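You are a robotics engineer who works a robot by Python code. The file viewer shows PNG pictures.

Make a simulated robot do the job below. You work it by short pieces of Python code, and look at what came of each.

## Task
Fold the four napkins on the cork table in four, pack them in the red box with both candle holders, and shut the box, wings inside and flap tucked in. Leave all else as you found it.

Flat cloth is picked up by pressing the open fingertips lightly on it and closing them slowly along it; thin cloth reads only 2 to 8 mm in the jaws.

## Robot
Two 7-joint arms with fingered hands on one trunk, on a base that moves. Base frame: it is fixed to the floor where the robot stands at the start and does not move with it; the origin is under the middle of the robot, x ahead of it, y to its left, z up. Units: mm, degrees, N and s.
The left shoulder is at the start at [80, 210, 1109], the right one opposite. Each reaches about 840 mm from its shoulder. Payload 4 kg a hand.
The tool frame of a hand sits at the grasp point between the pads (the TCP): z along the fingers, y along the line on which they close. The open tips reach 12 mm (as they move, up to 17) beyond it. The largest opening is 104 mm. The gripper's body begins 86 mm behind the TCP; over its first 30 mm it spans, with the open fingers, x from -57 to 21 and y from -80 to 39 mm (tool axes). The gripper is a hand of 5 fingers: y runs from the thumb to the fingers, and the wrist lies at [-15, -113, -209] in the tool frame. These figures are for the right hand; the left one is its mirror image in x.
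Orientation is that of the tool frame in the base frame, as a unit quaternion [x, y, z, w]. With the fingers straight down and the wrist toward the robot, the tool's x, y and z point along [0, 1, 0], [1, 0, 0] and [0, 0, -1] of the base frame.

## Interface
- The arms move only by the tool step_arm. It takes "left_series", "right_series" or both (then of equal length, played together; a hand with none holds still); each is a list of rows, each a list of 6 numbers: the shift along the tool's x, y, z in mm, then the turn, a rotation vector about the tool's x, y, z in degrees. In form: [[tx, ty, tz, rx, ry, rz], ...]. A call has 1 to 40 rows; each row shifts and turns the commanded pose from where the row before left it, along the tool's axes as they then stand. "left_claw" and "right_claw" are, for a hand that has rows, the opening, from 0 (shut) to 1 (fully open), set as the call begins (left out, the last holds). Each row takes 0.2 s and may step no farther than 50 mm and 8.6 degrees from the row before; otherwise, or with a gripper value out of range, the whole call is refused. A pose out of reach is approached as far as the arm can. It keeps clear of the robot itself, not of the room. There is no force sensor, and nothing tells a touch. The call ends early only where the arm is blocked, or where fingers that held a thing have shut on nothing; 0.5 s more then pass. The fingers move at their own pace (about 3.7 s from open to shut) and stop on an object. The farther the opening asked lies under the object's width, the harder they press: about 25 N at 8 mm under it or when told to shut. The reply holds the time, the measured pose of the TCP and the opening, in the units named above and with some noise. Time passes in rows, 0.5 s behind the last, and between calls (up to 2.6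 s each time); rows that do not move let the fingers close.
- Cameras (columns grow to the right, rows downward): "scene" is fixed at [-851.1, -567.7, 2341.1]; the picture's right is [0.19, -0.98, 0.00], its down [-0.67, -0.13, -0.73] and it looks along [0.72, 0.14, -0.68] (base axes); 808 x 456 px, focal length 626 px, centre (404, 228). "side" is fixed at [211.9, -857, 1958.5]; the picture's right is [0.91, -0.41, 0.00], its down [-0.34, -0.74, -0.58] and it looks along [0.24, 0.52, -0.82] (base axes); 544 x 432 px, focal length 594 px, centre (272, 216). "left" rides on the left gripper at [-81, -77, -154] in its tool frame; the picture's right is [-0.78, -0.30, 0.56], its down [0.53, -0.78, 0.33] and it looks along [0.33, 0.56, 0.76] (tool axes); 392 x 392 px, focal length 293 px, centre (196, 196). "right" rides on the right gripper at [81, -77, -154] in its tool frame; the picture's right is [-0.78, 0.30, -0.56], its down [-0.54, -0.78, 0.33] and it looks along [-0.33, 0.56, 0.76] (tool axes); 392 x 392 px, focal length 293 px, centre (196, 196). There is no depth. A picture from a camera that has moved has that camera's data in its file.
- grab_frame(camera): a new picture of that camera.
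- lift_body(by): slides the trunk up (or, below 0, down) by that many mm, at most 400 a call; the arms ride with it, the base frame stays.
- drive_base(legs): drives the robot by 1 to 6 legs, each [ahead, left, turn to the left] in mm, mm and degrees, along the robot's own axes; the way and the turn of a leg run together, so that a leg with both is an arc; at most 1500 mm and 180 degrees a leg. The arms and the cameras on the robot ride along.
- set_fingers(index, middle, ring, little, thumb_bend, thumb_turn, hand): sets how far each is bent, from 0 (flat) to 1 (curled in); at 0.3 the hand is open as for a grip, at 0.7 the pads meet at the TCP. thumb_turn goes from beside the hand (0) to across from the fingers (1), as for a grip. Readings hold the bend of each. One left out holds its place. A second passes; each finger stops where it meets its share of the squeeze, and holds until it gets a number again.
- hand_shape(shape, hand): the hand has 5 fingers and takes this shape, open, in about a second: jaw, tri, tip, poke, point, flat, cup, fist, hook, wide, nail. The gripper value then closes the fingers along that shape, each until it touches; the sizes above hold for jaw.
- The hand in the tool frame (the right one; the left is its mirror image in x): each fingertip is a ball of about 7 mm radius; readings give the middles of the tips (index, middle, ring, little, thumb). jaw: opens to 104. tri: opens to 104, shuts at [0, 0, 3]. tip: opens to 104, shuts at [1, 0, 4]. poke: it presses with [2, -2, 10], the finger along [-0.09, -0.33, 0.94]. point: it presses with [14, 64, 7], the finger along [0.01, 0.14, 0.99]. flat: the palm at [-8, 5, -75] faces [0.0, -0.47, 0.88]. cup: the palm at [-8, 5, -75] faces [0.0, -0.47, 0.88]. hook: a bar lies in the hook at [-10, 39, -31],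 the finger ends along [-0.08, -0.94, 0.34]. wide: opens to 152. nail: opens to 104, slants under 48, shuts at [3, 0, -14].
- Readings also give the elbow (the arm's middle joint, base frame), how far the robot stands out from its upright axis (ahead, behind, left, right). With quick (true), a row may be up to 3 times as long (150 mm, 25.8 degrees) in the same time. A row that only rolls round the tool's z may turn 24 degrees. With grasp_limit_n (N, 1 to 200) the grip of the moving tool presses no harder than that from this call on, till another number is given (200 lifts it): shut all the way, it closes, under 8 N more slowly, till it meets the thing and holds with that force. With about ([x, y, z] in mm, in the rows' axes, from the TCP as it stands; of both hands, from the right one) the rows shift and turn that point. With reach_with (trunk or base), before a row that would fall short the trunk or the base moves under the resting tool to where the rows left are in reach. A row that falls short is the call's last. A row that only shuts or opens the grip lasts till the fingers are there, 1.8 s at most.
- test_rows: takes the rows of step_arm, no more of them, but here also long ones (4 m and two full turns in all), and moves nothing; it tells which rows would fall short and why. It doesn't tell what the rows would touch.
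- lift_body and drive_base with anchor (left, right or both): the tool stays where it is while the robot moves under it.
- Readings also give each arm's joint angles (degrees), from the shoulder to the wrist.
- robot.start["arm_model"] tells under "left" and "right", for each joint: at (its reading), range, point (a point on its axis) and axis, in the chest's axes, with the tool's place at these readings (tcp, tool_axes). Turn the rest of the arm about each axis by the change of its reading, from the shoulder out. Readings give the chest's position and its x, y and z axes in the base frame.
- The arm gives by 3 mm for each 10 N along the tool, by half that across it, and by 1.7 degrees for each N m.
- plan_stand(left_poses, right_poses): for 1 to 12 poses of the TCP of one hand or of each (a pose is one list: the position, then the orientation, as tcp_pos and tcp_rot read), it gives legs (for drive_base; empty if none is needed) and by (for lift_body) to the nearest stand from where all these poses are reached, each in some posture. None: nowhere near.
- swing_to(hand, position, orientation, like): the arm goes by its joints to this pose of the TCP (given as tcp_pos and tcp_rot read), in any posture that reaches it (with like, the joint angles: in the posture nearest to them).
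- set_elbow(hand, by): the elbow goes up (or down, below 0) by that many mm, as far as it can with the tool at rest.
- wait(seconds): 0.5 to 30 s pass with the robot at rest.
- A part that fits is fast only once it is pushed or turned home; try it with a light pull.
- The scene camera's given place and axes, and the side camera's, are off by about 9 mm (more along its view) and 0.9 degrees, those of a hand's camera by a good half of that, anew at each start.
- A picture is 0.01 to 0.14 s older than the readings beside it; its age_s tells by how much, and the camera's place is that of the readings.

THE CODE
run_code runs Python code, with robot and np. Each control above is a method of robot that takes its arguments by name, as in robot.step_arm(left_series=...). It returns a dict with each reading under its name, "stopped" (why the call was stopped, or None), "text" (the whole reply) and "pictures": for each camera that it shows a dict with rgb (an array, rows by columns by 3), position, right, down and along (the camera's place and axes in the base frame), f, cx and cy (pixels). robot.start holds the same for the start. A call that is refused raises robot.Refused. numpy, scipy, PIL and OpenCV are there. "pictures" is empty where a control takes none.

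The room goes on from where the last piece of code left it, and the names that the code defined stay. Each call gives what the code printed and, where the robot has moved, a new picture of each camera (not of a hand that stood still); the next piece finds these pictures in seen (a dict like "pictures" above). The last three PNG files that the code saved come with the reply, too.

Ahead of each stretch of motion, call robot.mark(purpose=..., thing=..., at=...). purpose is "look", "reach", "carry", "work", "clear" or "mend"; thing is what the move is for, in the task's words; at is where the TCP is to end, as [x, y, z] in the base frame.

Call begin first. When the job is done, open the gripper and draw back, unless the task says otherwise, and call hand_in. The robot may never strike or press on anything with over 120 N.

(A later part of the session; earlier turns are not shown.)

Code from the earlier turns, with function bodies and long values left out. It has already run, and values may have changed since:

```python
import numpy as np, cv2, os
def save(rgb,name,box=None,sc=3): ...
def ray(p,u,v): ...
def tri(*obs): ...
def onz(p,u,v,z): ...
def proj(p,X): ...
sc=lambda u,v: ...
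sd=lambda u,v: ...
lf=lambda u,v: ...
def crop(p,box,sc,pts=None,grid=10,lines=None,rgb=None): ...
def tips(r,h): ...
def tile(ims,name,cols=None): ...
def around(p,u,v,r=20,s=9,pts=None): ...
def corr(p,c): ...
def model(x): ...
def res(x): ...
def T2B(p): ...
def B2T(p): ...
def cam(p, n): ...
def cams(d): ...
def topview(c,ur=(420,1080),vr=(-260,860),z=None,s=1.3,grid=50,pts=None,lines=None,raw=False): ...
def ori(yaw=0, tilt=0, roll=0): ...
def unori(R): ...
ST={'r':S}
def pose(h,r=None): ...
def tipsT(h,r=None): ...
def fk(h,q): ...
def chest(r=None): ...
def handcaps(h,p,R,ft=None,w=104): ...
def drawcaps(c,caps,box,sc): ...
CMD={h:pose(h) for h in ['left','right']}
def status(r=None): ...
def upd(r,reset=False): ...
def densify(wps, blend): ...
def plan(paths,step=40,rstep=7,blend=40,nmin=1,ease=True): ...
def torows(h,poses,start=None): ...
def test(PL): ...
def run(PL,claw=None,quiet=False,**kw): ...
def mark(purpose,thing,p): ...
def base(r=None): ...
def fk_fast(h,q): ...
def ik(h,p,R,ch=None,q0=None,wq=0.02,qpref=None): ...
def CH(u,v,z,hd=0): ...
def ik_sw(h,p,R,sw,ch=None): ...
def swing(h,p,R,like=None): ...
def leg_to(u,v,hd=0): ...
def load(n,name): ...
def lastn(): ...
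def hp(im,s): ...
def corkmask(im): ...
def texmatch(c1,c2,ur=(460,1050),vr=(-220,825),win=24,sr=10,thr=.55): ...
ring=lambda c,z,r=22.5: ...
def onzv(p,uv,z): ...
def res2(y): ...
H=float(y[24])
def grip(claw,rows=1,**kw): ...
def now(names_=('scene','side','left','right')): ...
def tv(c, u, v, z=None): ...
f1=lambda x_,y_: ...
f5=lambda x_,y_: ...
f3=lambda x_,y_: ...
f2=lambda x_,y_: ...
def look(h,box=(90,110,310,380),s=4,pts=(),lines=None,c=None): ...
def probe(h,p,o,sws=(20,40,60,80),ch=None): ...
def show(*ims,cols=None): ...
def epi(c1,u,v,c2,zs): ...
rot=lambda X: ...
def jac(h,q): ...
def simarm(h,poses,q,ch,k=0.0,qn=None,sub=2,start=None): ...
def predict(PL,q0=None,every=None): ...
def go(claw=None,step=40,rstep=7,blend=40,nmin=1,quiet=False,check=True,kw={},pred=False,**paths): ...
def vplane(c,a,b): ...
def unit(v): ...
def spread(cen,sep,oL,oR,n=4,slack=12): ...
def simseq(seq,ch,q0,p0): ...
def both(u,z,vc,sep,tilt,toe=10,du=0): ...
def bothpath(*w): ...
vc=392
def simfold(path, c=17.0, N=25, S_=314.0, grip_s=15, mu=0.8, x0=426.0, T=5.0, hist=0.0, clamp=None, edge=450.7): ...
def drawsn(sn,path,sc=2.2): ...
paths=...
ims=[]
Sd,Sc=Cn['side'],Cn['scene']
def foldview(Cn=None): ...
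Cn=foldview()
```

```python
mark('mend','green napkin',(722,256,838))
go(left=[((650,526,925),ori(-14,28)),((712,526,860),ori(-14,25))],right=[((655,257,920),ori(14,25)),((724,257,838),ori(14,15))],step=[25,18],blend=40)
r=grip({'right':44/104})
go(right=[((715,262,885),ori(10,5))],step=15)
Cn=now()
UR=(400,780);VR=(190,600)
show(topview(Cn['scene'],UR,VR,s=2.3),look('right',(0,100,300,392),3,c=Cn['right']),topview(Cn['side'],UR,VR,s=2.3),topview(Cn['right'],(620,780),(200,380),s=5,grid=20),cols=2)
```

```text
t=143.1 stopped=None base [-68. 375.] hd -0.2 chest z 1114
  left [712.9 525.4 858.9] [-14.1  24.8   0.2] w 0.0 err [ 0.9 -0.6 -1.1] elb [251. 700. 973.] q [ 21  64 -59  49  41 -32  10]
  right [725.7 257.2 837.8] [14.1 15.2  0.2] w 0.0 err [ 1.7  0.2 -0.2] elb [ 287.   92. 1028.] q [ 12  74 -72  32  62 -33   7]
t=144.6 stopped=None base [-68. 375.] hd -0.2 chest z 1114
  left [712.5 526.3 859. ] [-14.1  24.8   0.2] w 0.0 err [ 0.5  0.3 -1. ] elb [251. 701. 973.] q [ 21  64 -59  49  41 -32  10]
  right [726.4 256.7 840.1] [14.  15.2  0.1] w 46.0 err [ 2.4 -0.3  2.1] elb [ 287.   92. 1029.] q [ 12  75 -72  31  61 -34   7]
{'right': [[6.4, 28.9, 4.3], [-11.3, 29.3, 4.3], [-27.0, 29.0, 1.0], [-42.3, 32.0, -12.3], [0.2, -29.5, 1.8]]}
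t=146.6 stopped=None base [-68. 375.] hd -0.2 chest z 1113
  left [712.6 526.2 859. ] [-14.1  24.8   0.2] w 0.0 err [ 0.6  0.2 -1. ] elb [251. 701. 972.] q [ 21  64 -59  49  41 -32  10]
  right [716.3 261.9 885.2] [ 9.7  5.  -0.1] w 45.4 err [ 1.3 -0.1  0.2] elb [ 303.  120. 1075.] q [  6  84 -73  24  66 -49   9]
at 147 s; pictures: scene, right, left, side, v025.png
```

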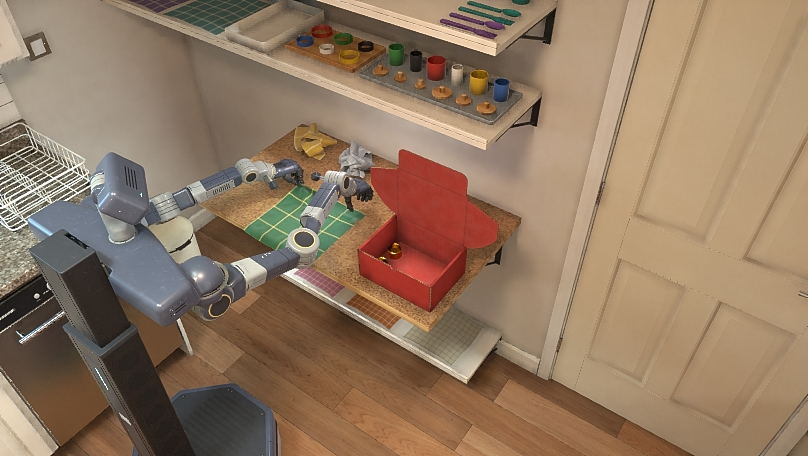

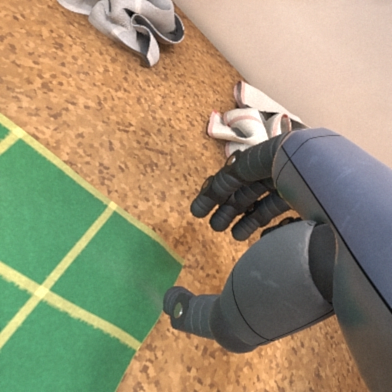

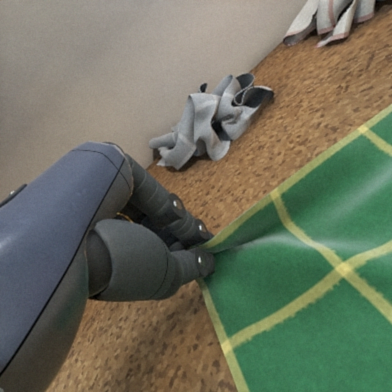

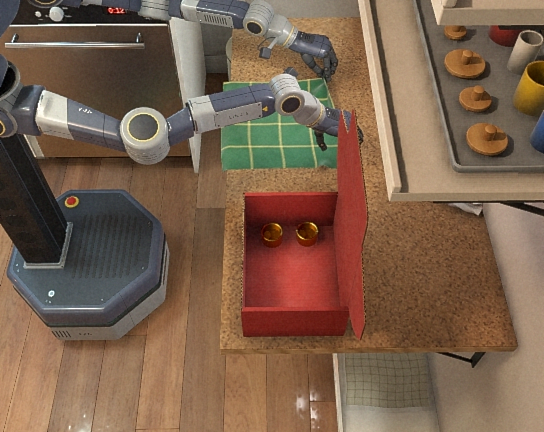

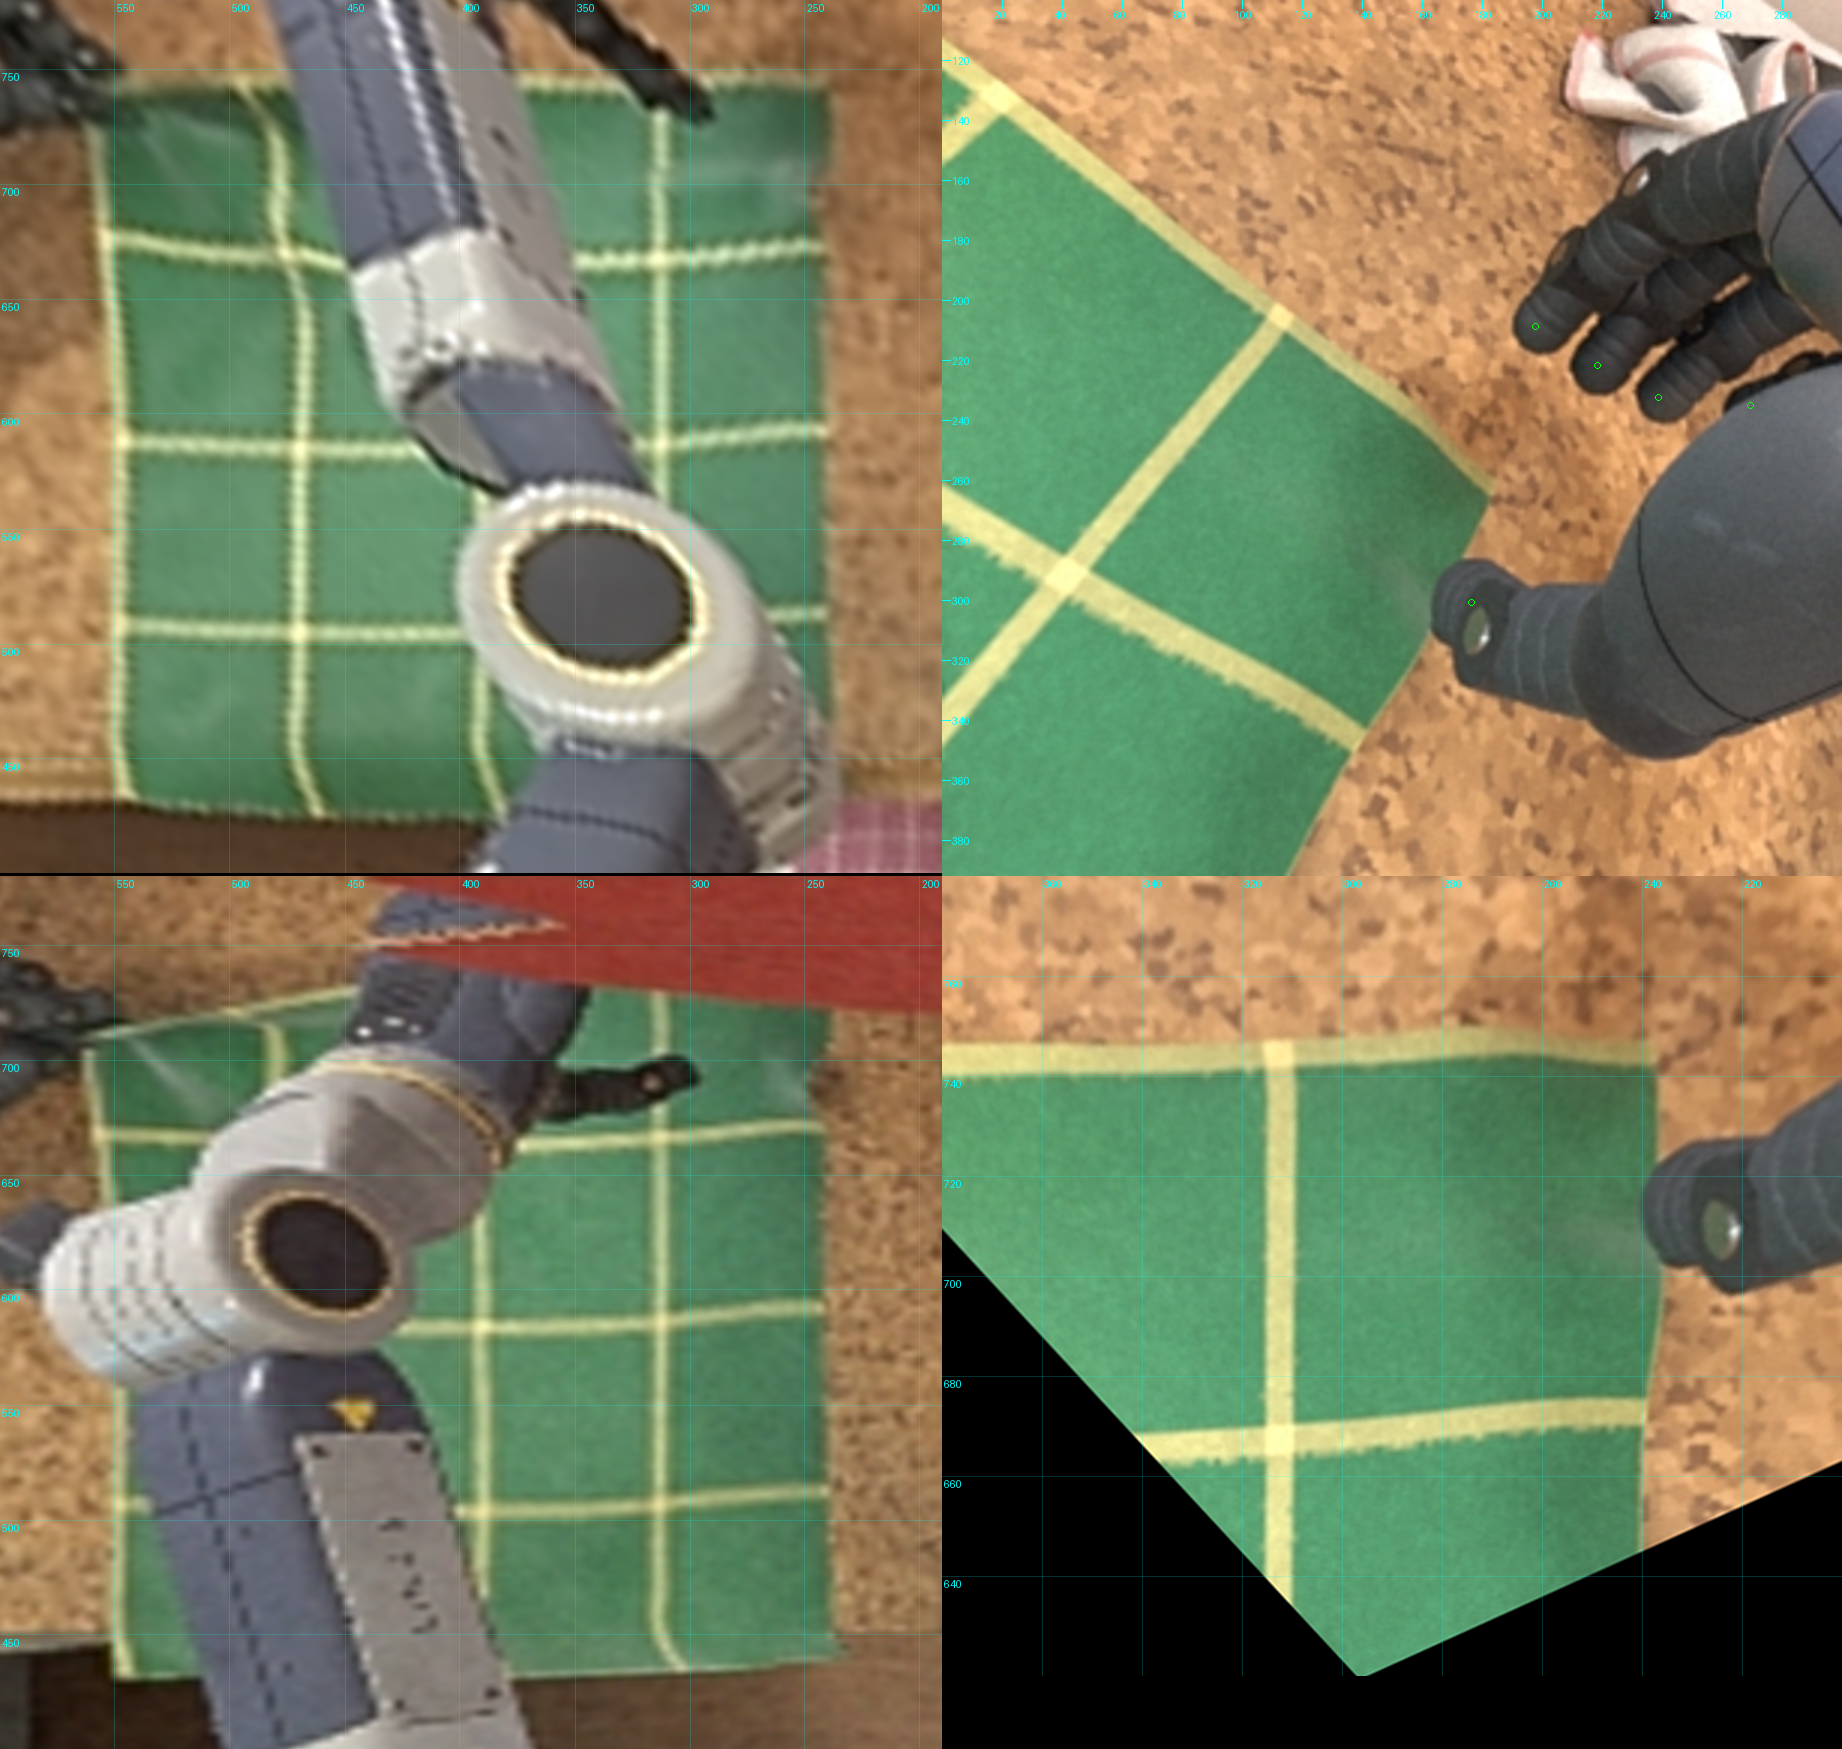

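```python
Rg=ori(4,0);pg=np.array([707,263,832.8])
mark('reach','green napkin',pg)
go(right=[(pg+[0,0,14],Rg),(pg,Rg)],step=[18,6],blend=5)
a=look('right',(110,170,270,340),4)
r=grip({'right':0.2},grasp_limit_n=6)
b=look('right',(110,170,270,340),4)
show(a,b)
```

```text
t=148.4 stopped=None base [-68. 375.] hd -0.2 chest z 1113
  left [712.6 526.3 859. ] [-14.1  24.8   0.2] w 0.0 err [ 0.6  0.3 -1. ] elb [251. 701. 972.] q [ 21  64 -59  49  41 -32  10]
  right [708.9 262.7 833.3] [ 4.1 -0.1  0.1] w 45.4 err [ 1.9 -0.3  0.5] elb [ 305.  153. 1063.] q [  0  81 -73  13  64 -49  12]
t=150.4 stopped=stopped in row 1 (right hand): the held thing left the tool; the commanded pose is now the measured one base [-68. 375.] hd -0.2 chest z 1113
  left [712.7 526.4 859. ] [-14.1  24.8   0.2] w 0.0 err [ 0.7  0.4 -1. ] elb [251. 701. 972.] q [ 21  64 -59  49  41 -32  10]
  right [708.  263.2 833.4] [ 4.1 -0.1  0.1] w 20.4 err [1.  0.2 0.6] elb [ 305.  151. 1062.] q [  0  81 -73  14  64 -49  12]
{'right': [[5.7, 17.2, 3.7], [-10.5, 17.1, 4.1], [-26.4, 17.2, 0.2], [-43.8, 20.2, -11.8], [0.1, -18.2, 2.7]]}
at 150 s; pictures: scene, right, side, v026.png
```

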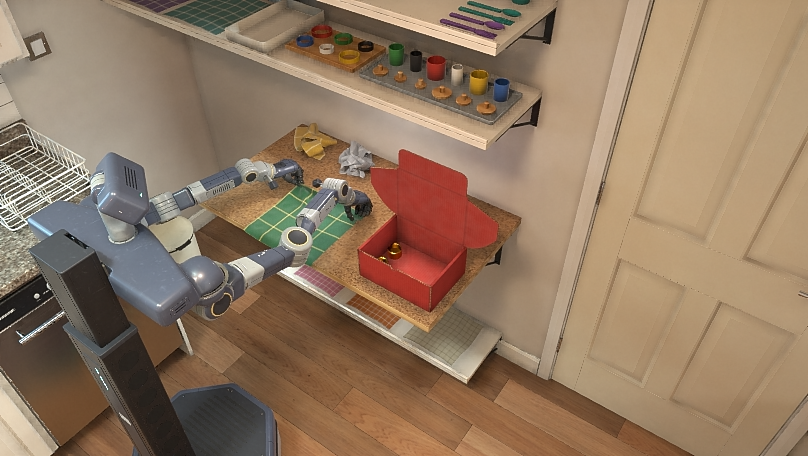

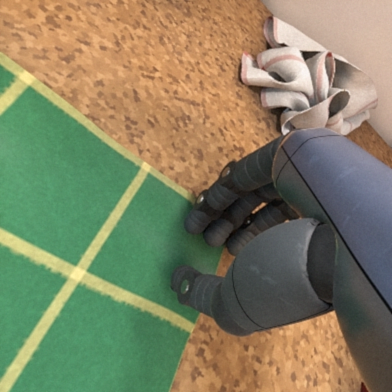

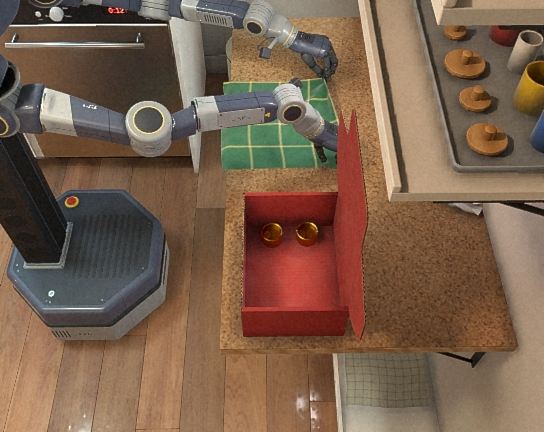

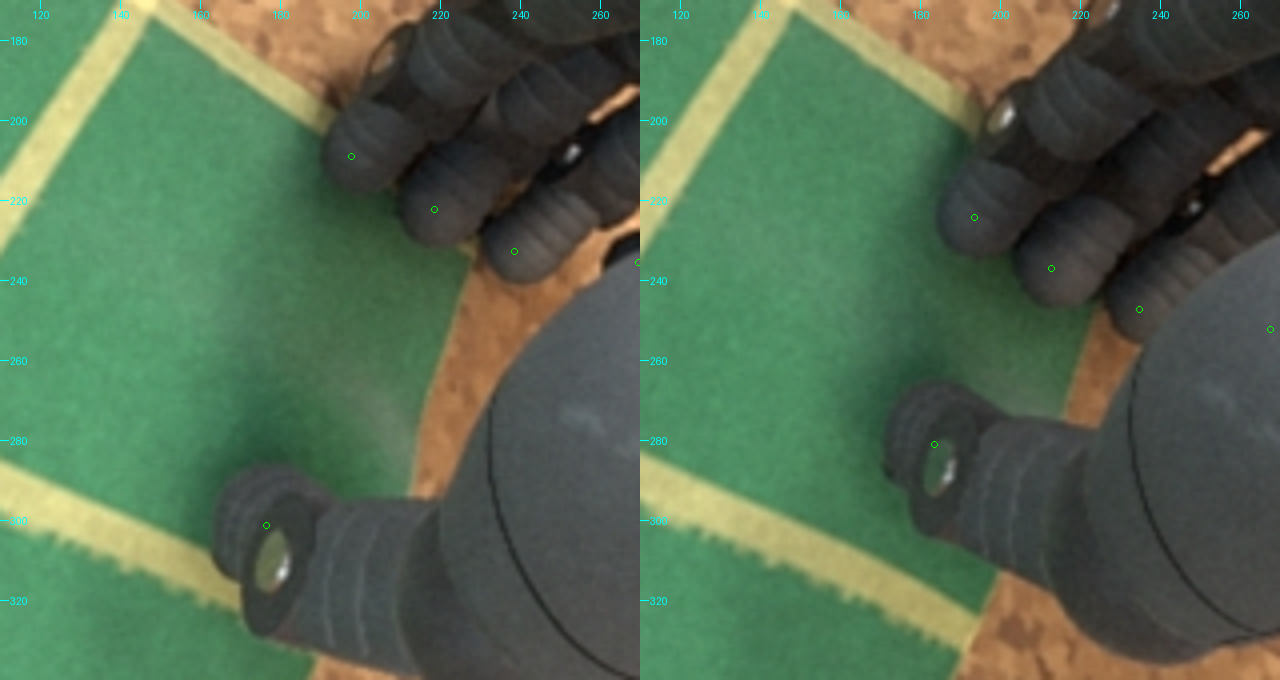

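```python
def grip(claw,rows=1,quiet=False,**kw):
    r=upd(robot.step_arm(**{h+'_series':[[0]*6]*rows for h in claw},**{h+'_claw':float(c) for h,c in claw.items()},**kw))
    if r['stopped'] and 'measured' in r['stopped']:
        for h in claw: CMD[h]=pose(h)
    if not quiet: status();print({h:r[h+'_fingertips'] for h in claw})
    return r
CMD['right']=pose('right')
r=grip({'right':46/104},quiet=True)
print(pose('right')[0],CMD['right'][0])
for k in range(4):
    p,R=CMD['right'];go(right=[(p-[0,0,1.0],R)],check=False,quiet=True)
    e=pose('right')[0]-CMD['right'][0];print('cmd %.1f meas %.1f'%(CMD['right'][0][2],pose('right')[0][2]),e.round(1),ST['r']['right_fingertips'])
    if e[2]>1.2:break
show(look('right',(110,170,270,340),4))
```

```text
[707.82 263.23 833.3 ] [707.95 263.18 833.4 ]
cmd 832.4 meas 833.0 [0.6 0.1 0.6] [[6.3, 29.1, 3.6], [-10.8, 30.2, 3.4], [-28.1, 29.9, 0.4], [-42.3, 31.9, -11.5], [-0.3, -30.8, 2.5]]
cmd 831.4 meas 833.6 [1.  0.2 2.2] [[6.4, 29.9, 3.6], [-10.7, 30.1, 3.8], [-28.1, 29.9, 0.4], [-42.3, 31.9, -11.5], [-0.3, -30.8, 2.5]]
at 153 s; pictures: scene, right, side, v027.png
```

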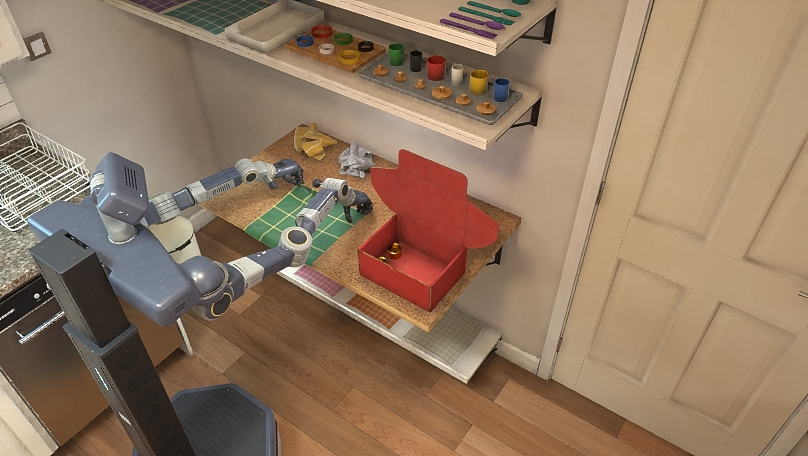

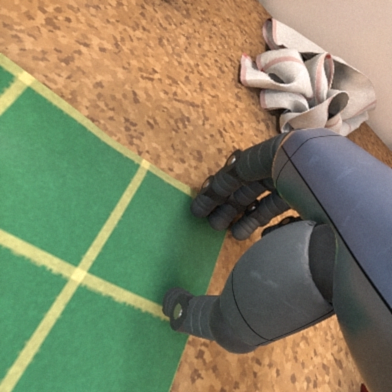

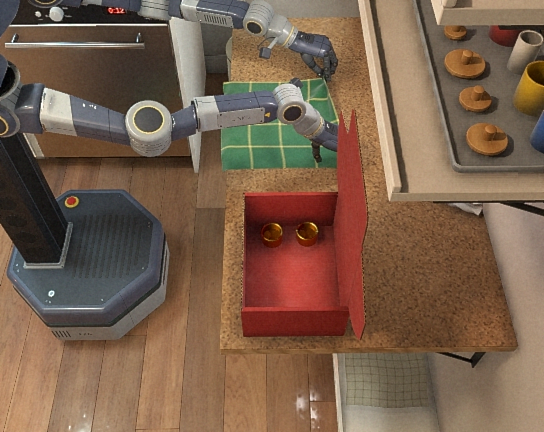

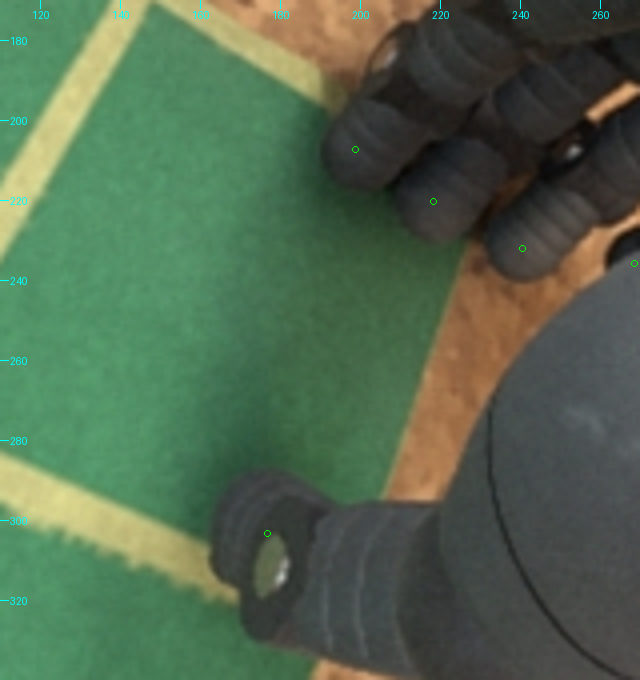

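```python
r=grip({'right':0.2},grasp_limit_n=7)
show(look('right',(110,170,270,340),4))
```

```text
t=153.9 stopped=None base [-68. 375.] hd -0.2 chest z 1113
  left [712.6 526.3 859.1] [-14.1  24.8   0.2] w 0.0 err [ 0.6  0.3 -0.9] elb [251. 701. 973.] q [ 21  64 -59  49  41 -32  10]
  right [708.9 263.  832.6] [4.1 0.1 0.1] w 23.7 err [ 0.9 -0.1  1.2] elb [ 306.  152. 1062.] q [  0  81 -73  14  64 -49  12]
{'right': [[5.8, 16.0, 3.0], [-11.5, 19.9, 3.4], [-27.8, 15.1, 0.3], [-42.5, 17.1, -12.0], [0.1, -12.5, 1.5]]}
at 154 s; pictures: scene, right, side, v028.png
```

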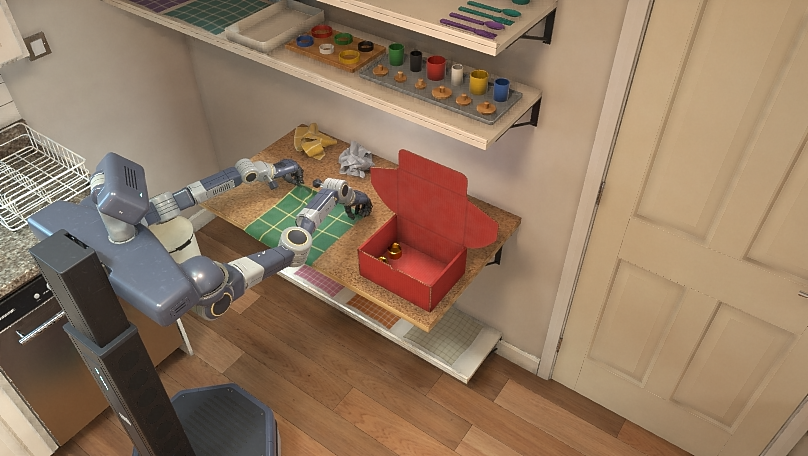

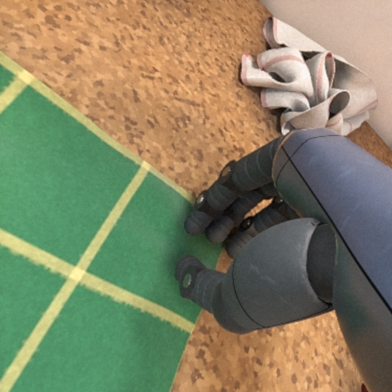

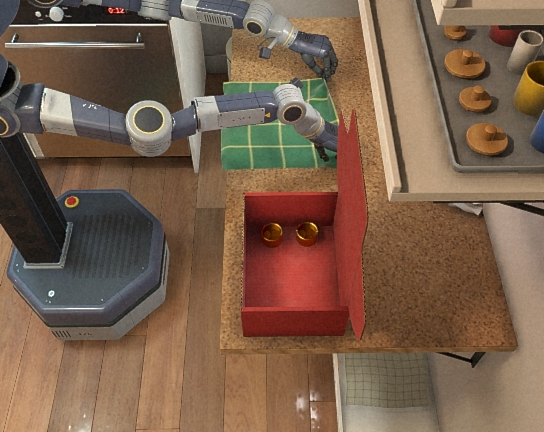

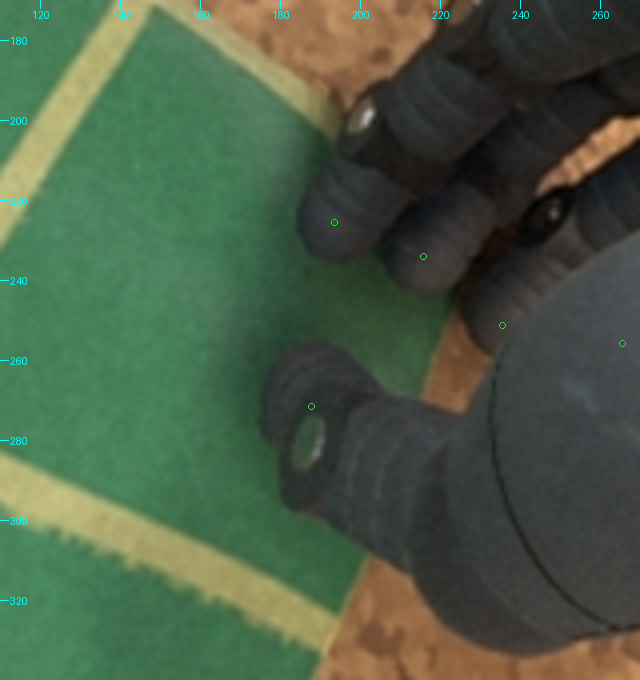

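```python
mark('mend','green napkin',(405,530,824))
go(right=[(CMD['right'][0]+[0,0,25],CMD['right'][1])],left=[(CMD['left'][0]+[6,0,-12],CMD['left'][1])],step=15,quiet=True,check=False)
r=grip({'left':34/104,'right':34/104},quiet=True,grasp_limit_n=10)
TL=45
go(left=[((700,530,900),ori(-12,25)),((440,531,900),ori(-12,TL)),((408,531,835),ori(-12,TL))],right=[((680,262,895),ori(8,10)),((440,259,900),ori(12,TL)),((408,259,835),ori(12,TL))],step=[25,40,25],pred=True)
Cn=now()
show(look('left',(130,130,392,392),3.2,c=Cn['left']),look('right',(0,130,262,392),3.2,c=Cn['right']),crop(Cn['side'],(195,60,275,190),6),topview(Cn['scene'],(400,780),(190,600),s=2),cols=2)
```

```text
pred left q [ 107.   34. -135.  118.  -39.  -22.   63.] elb [-54. 759. 871.] min elb z 820 v range 654.0 759.0 margins [  0.  59.  12.  26. 123.  71. 109.] max j6 -22
 pred right q [  95.   37. -133.  118.  -49.  -33.   77.] elb [-21. -19. 884.] min elb z 884 v range -46.0 125.0 margins [ 12.  42.  14.  23. 103.  63.  95.] max j6 -33
t=160.5 stopped=None base [-69. 375.] hd -0.2 chest z 1113
  left [407.7 531.3 835.2] [-12.4  44.7   0.3] w 33.6 err [-0.3  0.3  0.2] elb [-58. 767. 880.] q [ 107   36 -133  118  -40  -23   66]
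  right [409.  258.1 834.7] [11.8 45.1  0.1] w 32.3 err [ 1.  -0.9 -0.3] elb [-13. -28. 888.] q [  92   39 -132  118  -49  -35   80]
at 160 s; pictures: scene, right, left, side, v029.png
```

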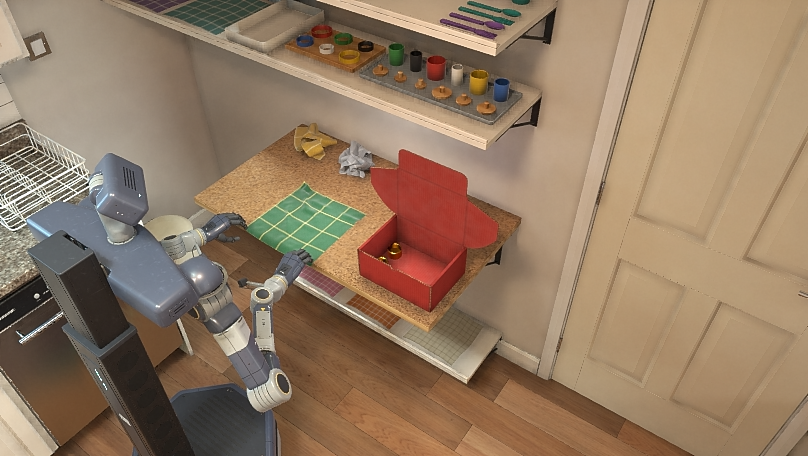

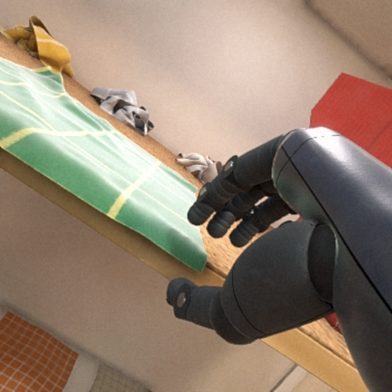

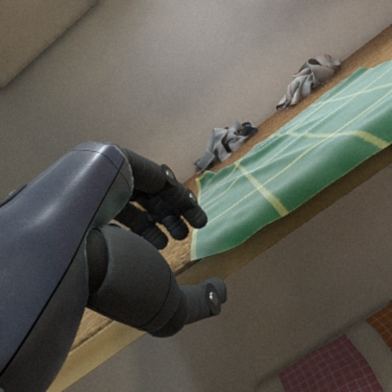

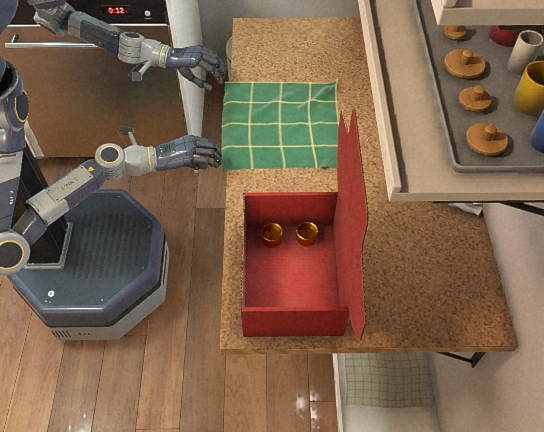

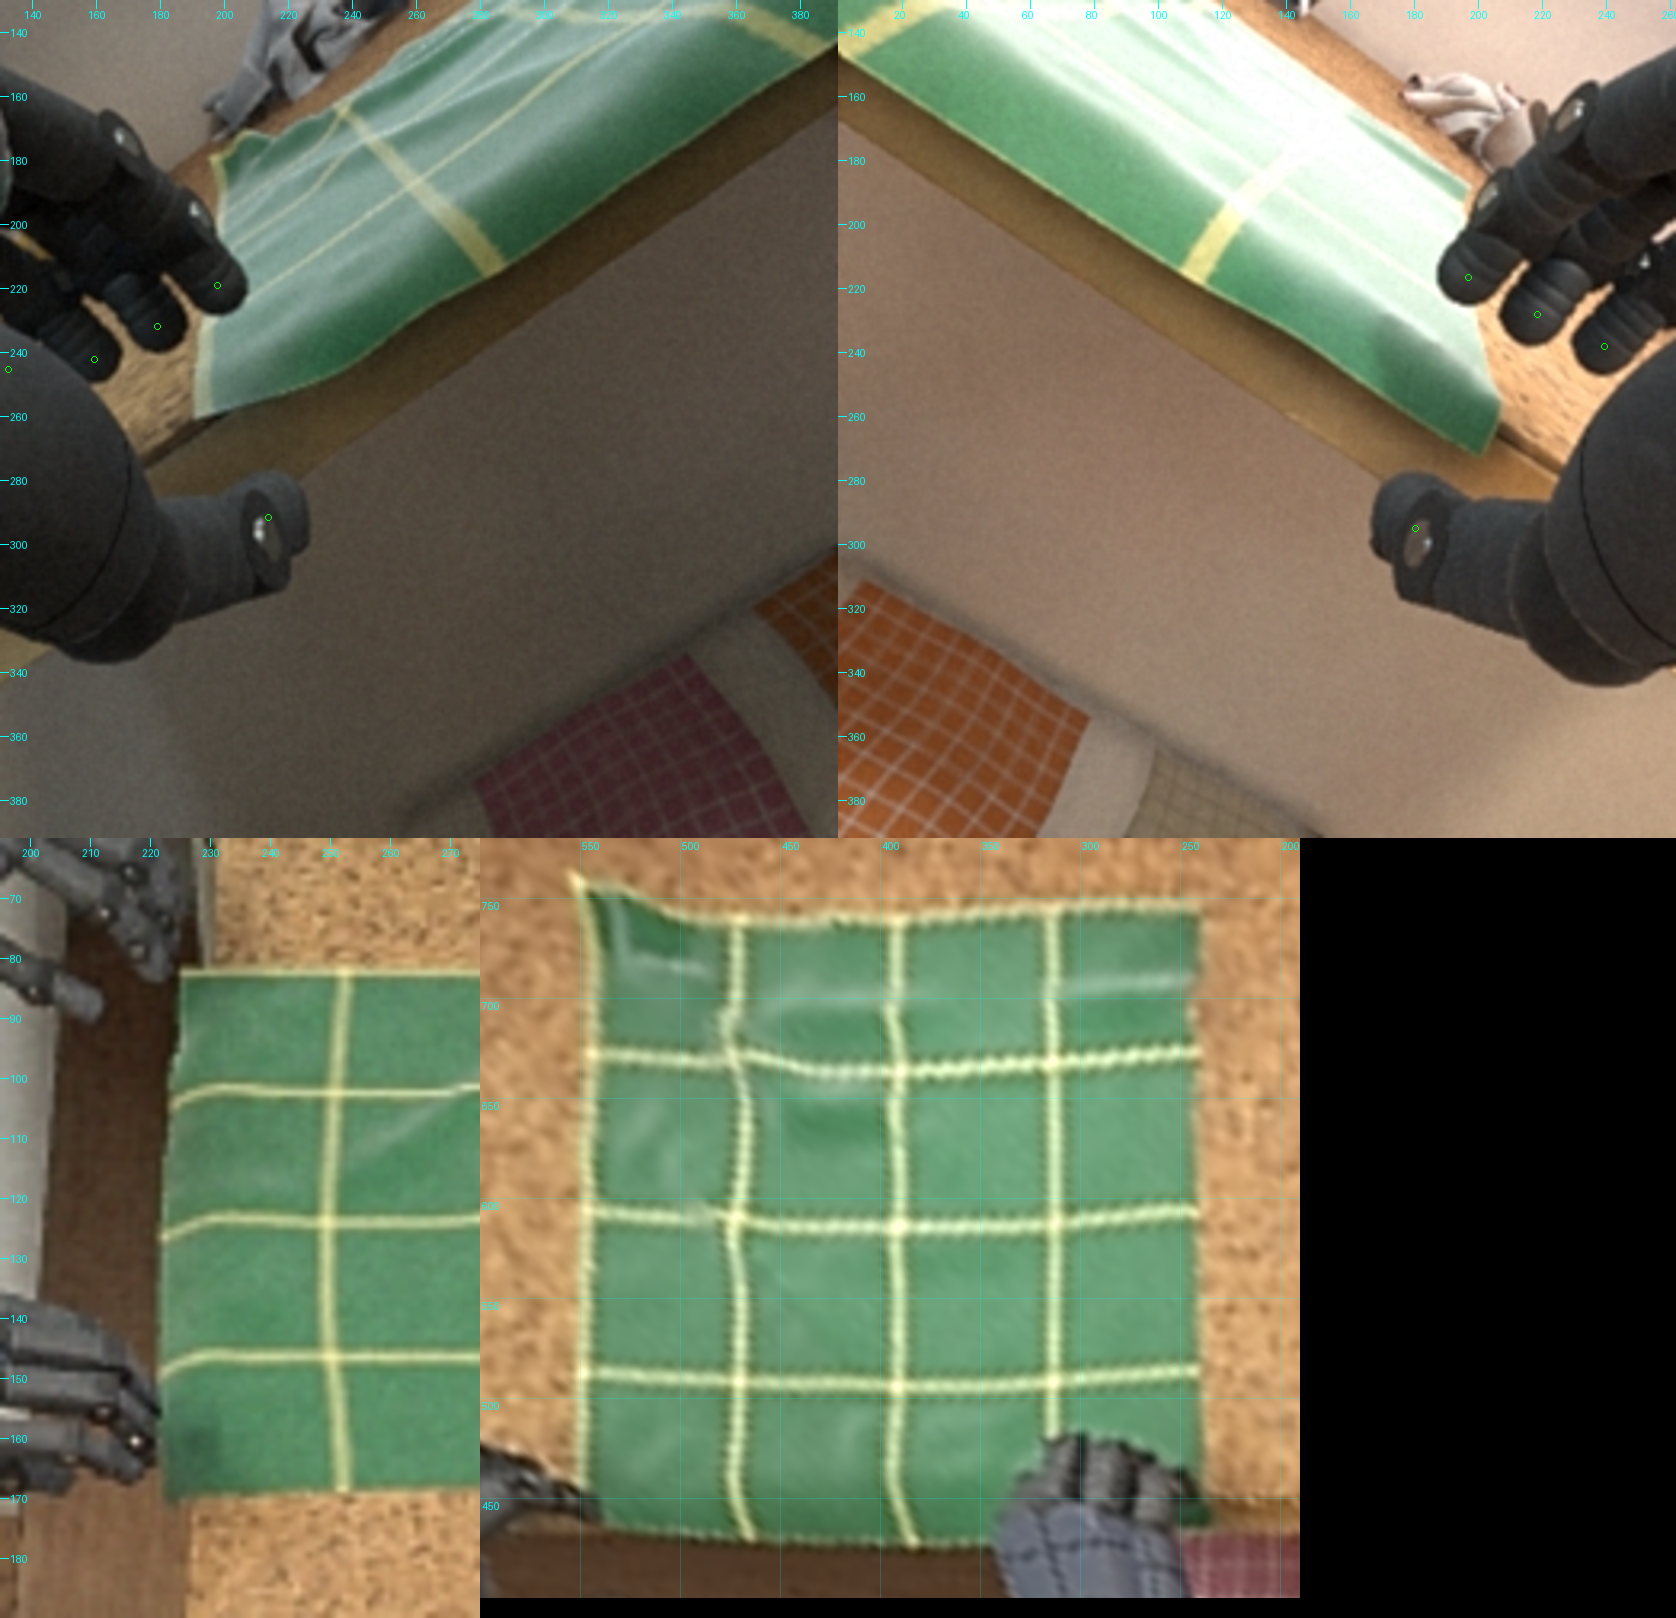

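```python
Sd,Lf,Rr=Cn['side'],Cn['left'],Cn['right']
print('NL',tri((Sd,225,81.7),(Lf,191,260)),'NR',tri((Sd,222.5,170),(Rr,201,272)))
print('s1',tri((Sd,223.3,105),(Lf,285,215)),'s3',tri((Sd,222,149),(Rr,110,217)))
EDGE=[[[450.7,v,H] for v in (150,650)],[[450.7,v,H-20] for v in (150,650)]]
EL=[[[450.7,v,z] for v in np.linspace(150,650,30)] for z in (H,H-25)]
show(crop(Lf,(130,130,392,392),3.2,grid=20,lines=[l[14:] for l in EL]),crop(Rr,(0,130,300,392),3.2,grid=20,lines=[l[:15] for l in EL]))
```

```text
NL (array([436.2, 546.2, 824.7]), [0.2, 0.2]) NR (array([439.1, 239.1, 815.7]), [1.0, 1.0])
s1 (array([433.6, 470.6, 811.7]), [0.9, 0.9]) s3 (array([435.5, 312.1, 812.1]), [0.0, 0.0])
at 160 s; pictures: v030.png
```

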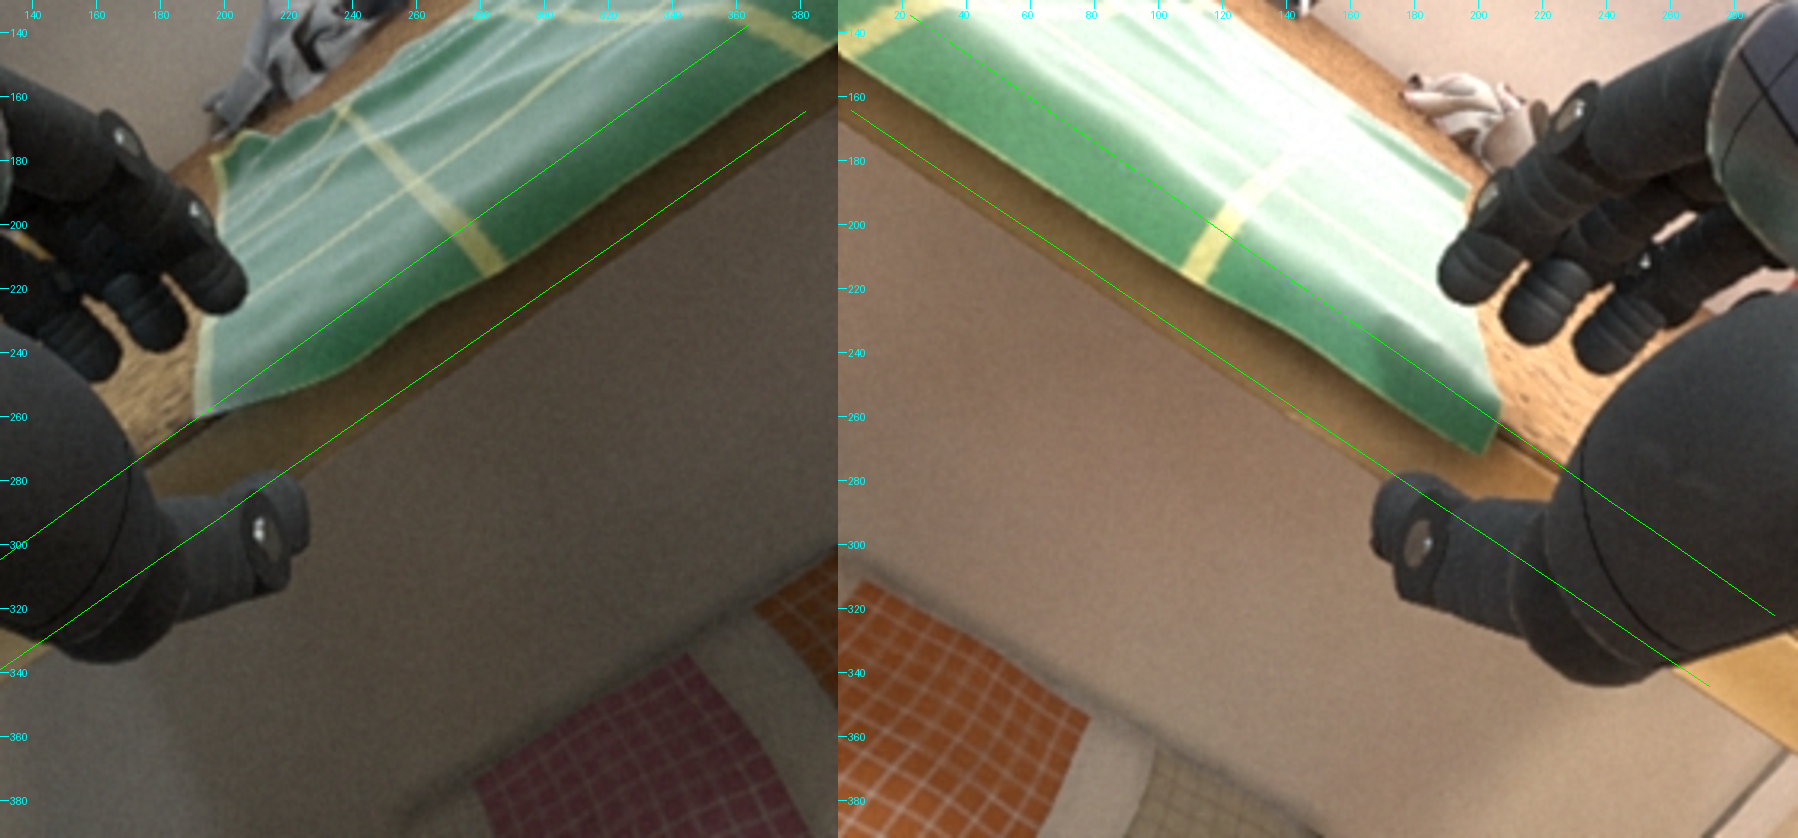

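```python
def scoop_path(h,v,R,zlow=801,adv=462):
    th=np.array(ST['r'][h+'_fingertips'][4]);off=R.apply([0,th[1],3.0])
    return [(np.array([u,v,z])-off,R) for u,z in [(420,zlow),(441,zlow),(441.3,816),(443,825),(450,830),(adv,830.5)]]
RLs,RRs=CMD['left'][1],CMD['right'][1]
mark('reach','green napkin',(477,526,850))
go(left=scoop_path('left',528,RLs),right=scoop_path('right',258,RRs),step=[18,12,7,6,6,6],blend=4)
Cn=now(['left','right'])
a,b=look('left',(130,170,300,340),3.5,c=Cn['left']),look('right',(92,170,262,340),3.5,c=Cn['right'])
show(a,b)
```

```text
t=163.3 stopped=None base [-69. 375.] hd -0.2 chest z 1113
  left [468.6 523.9 853.5] [-12.3  43.8  -0. ] w 37.8 err [-9.  -0.8  2.8] elb [ 35. 791. 891.] q [  78   41 -110  111  -27  -31   67]
  right [469.  261.5 853.3] [11.9 44.2  0.3] w 39.5 err [-8.7  0.2  2.5] elb [ 54. -23. 887.] q [  71   40 -109  110  -32  -36   71]
at 163 s; pictures: scene, right, left, side, v031.png
```

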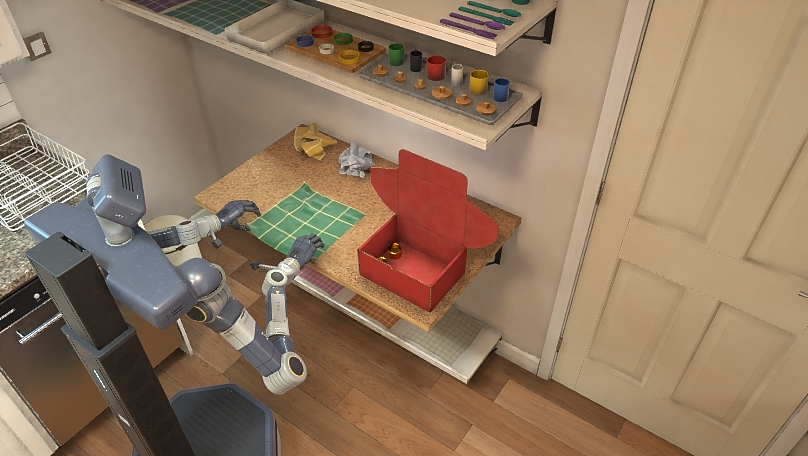

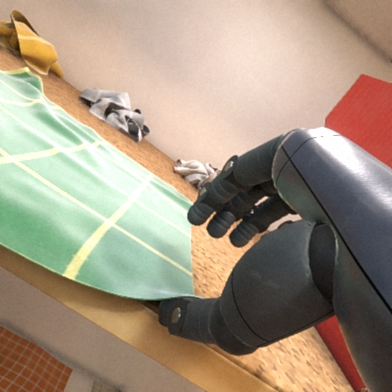

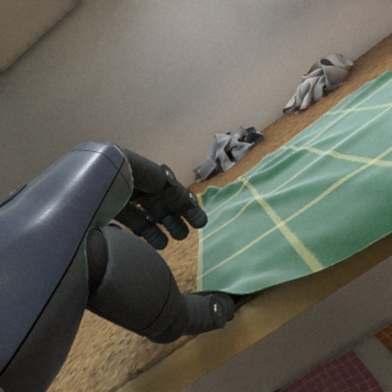

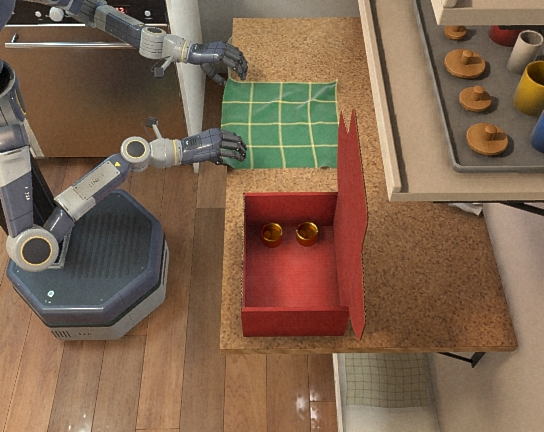

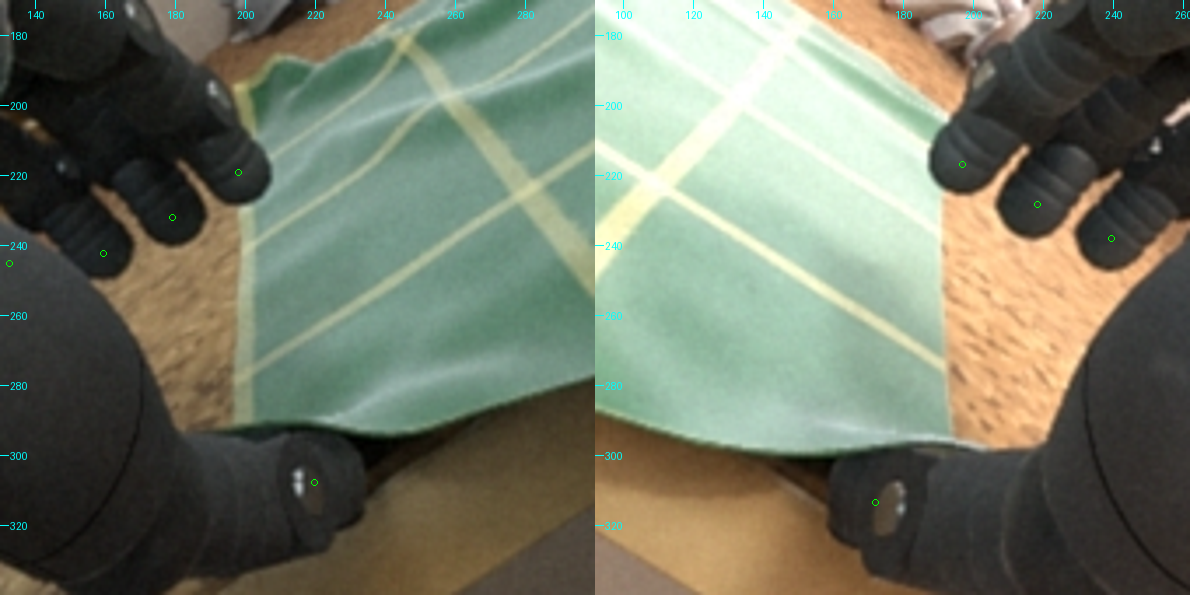

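```python
W={h:[(pose(h)[0]+[-2,0,4],CMD[h][1]),(CMD[h][0]+[-3,0,7],CMD[h][1])] for h in CMD}
go(**W,step=8,blend=2,check=False)
Cn=now(['left','right'])
a,b=look('left',(130,170,300,340),3.5,c=Cn['left']),look('right',(92,170,262,340),3.5,c=Cn['right'])
r=grip({'left':0,'right':0},grasp_limit_n=10)
Cn=now(['left','right'])
show(a,b,look('left',(130,170,300,340),3.5,c=Cn['left']),look('right',(92,170,262,340),3.5,c=Cn['right']),cols=2)
```

```text
t=164.8 stopped=None base [-68. 375.] hd -0.2 chest z 1113
  left [475.1 525.  857.1] [-12.2  44.8   0.1] w 31.3 err [ 0.4  0.3 -0.6] elb [ 34. 788. 888.] q [  78   40 -109  111  -28  -30   67]
  right [475.5 260.9 857.2] [11.8 45.1  0.1] w 31.7 err [ 0.8 -0.4 -0.6] elb [ 53. -21. 885.] q [  72   39 -109  110  -33  -36   71]
t=168.1 stopped=None base [-68. 375.] hd -0.2 chest z 1113
  left [474.8 525.  857.1] [-12.2  44.8   0.1] w 0.0 err [ 0.2  0.3 -0.6] elb [ 33. 788. 888.] q [  78   40 -109  111  -28  -30   67]
  right [475.2 260.9 857.2] [11.8 45.1  0.1] w 0.0 err [ 0.5 -0.5 -0.6] elb [ 53. -21. 885.] q [  72   39 -109  110  -33  -36   71]
{'left': [[-5.7, 3.2, 4.7], [11.8, 3.0, 3.9], [28.4, 3.6, 0.1], [42.5, 4.6, -12.6], [-0.5, -6.1, 2.4]], 'right': [[7.1, 0.8, 4.4], [-10.9, 3.0, 3.0], [-27.6, 4.6, -0.5], [-43.3, 6.5, -13.0], [-1.3, -7.5, 3.7]]}
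at 168 s; pictures: scene, right, left, side, v032.png
```

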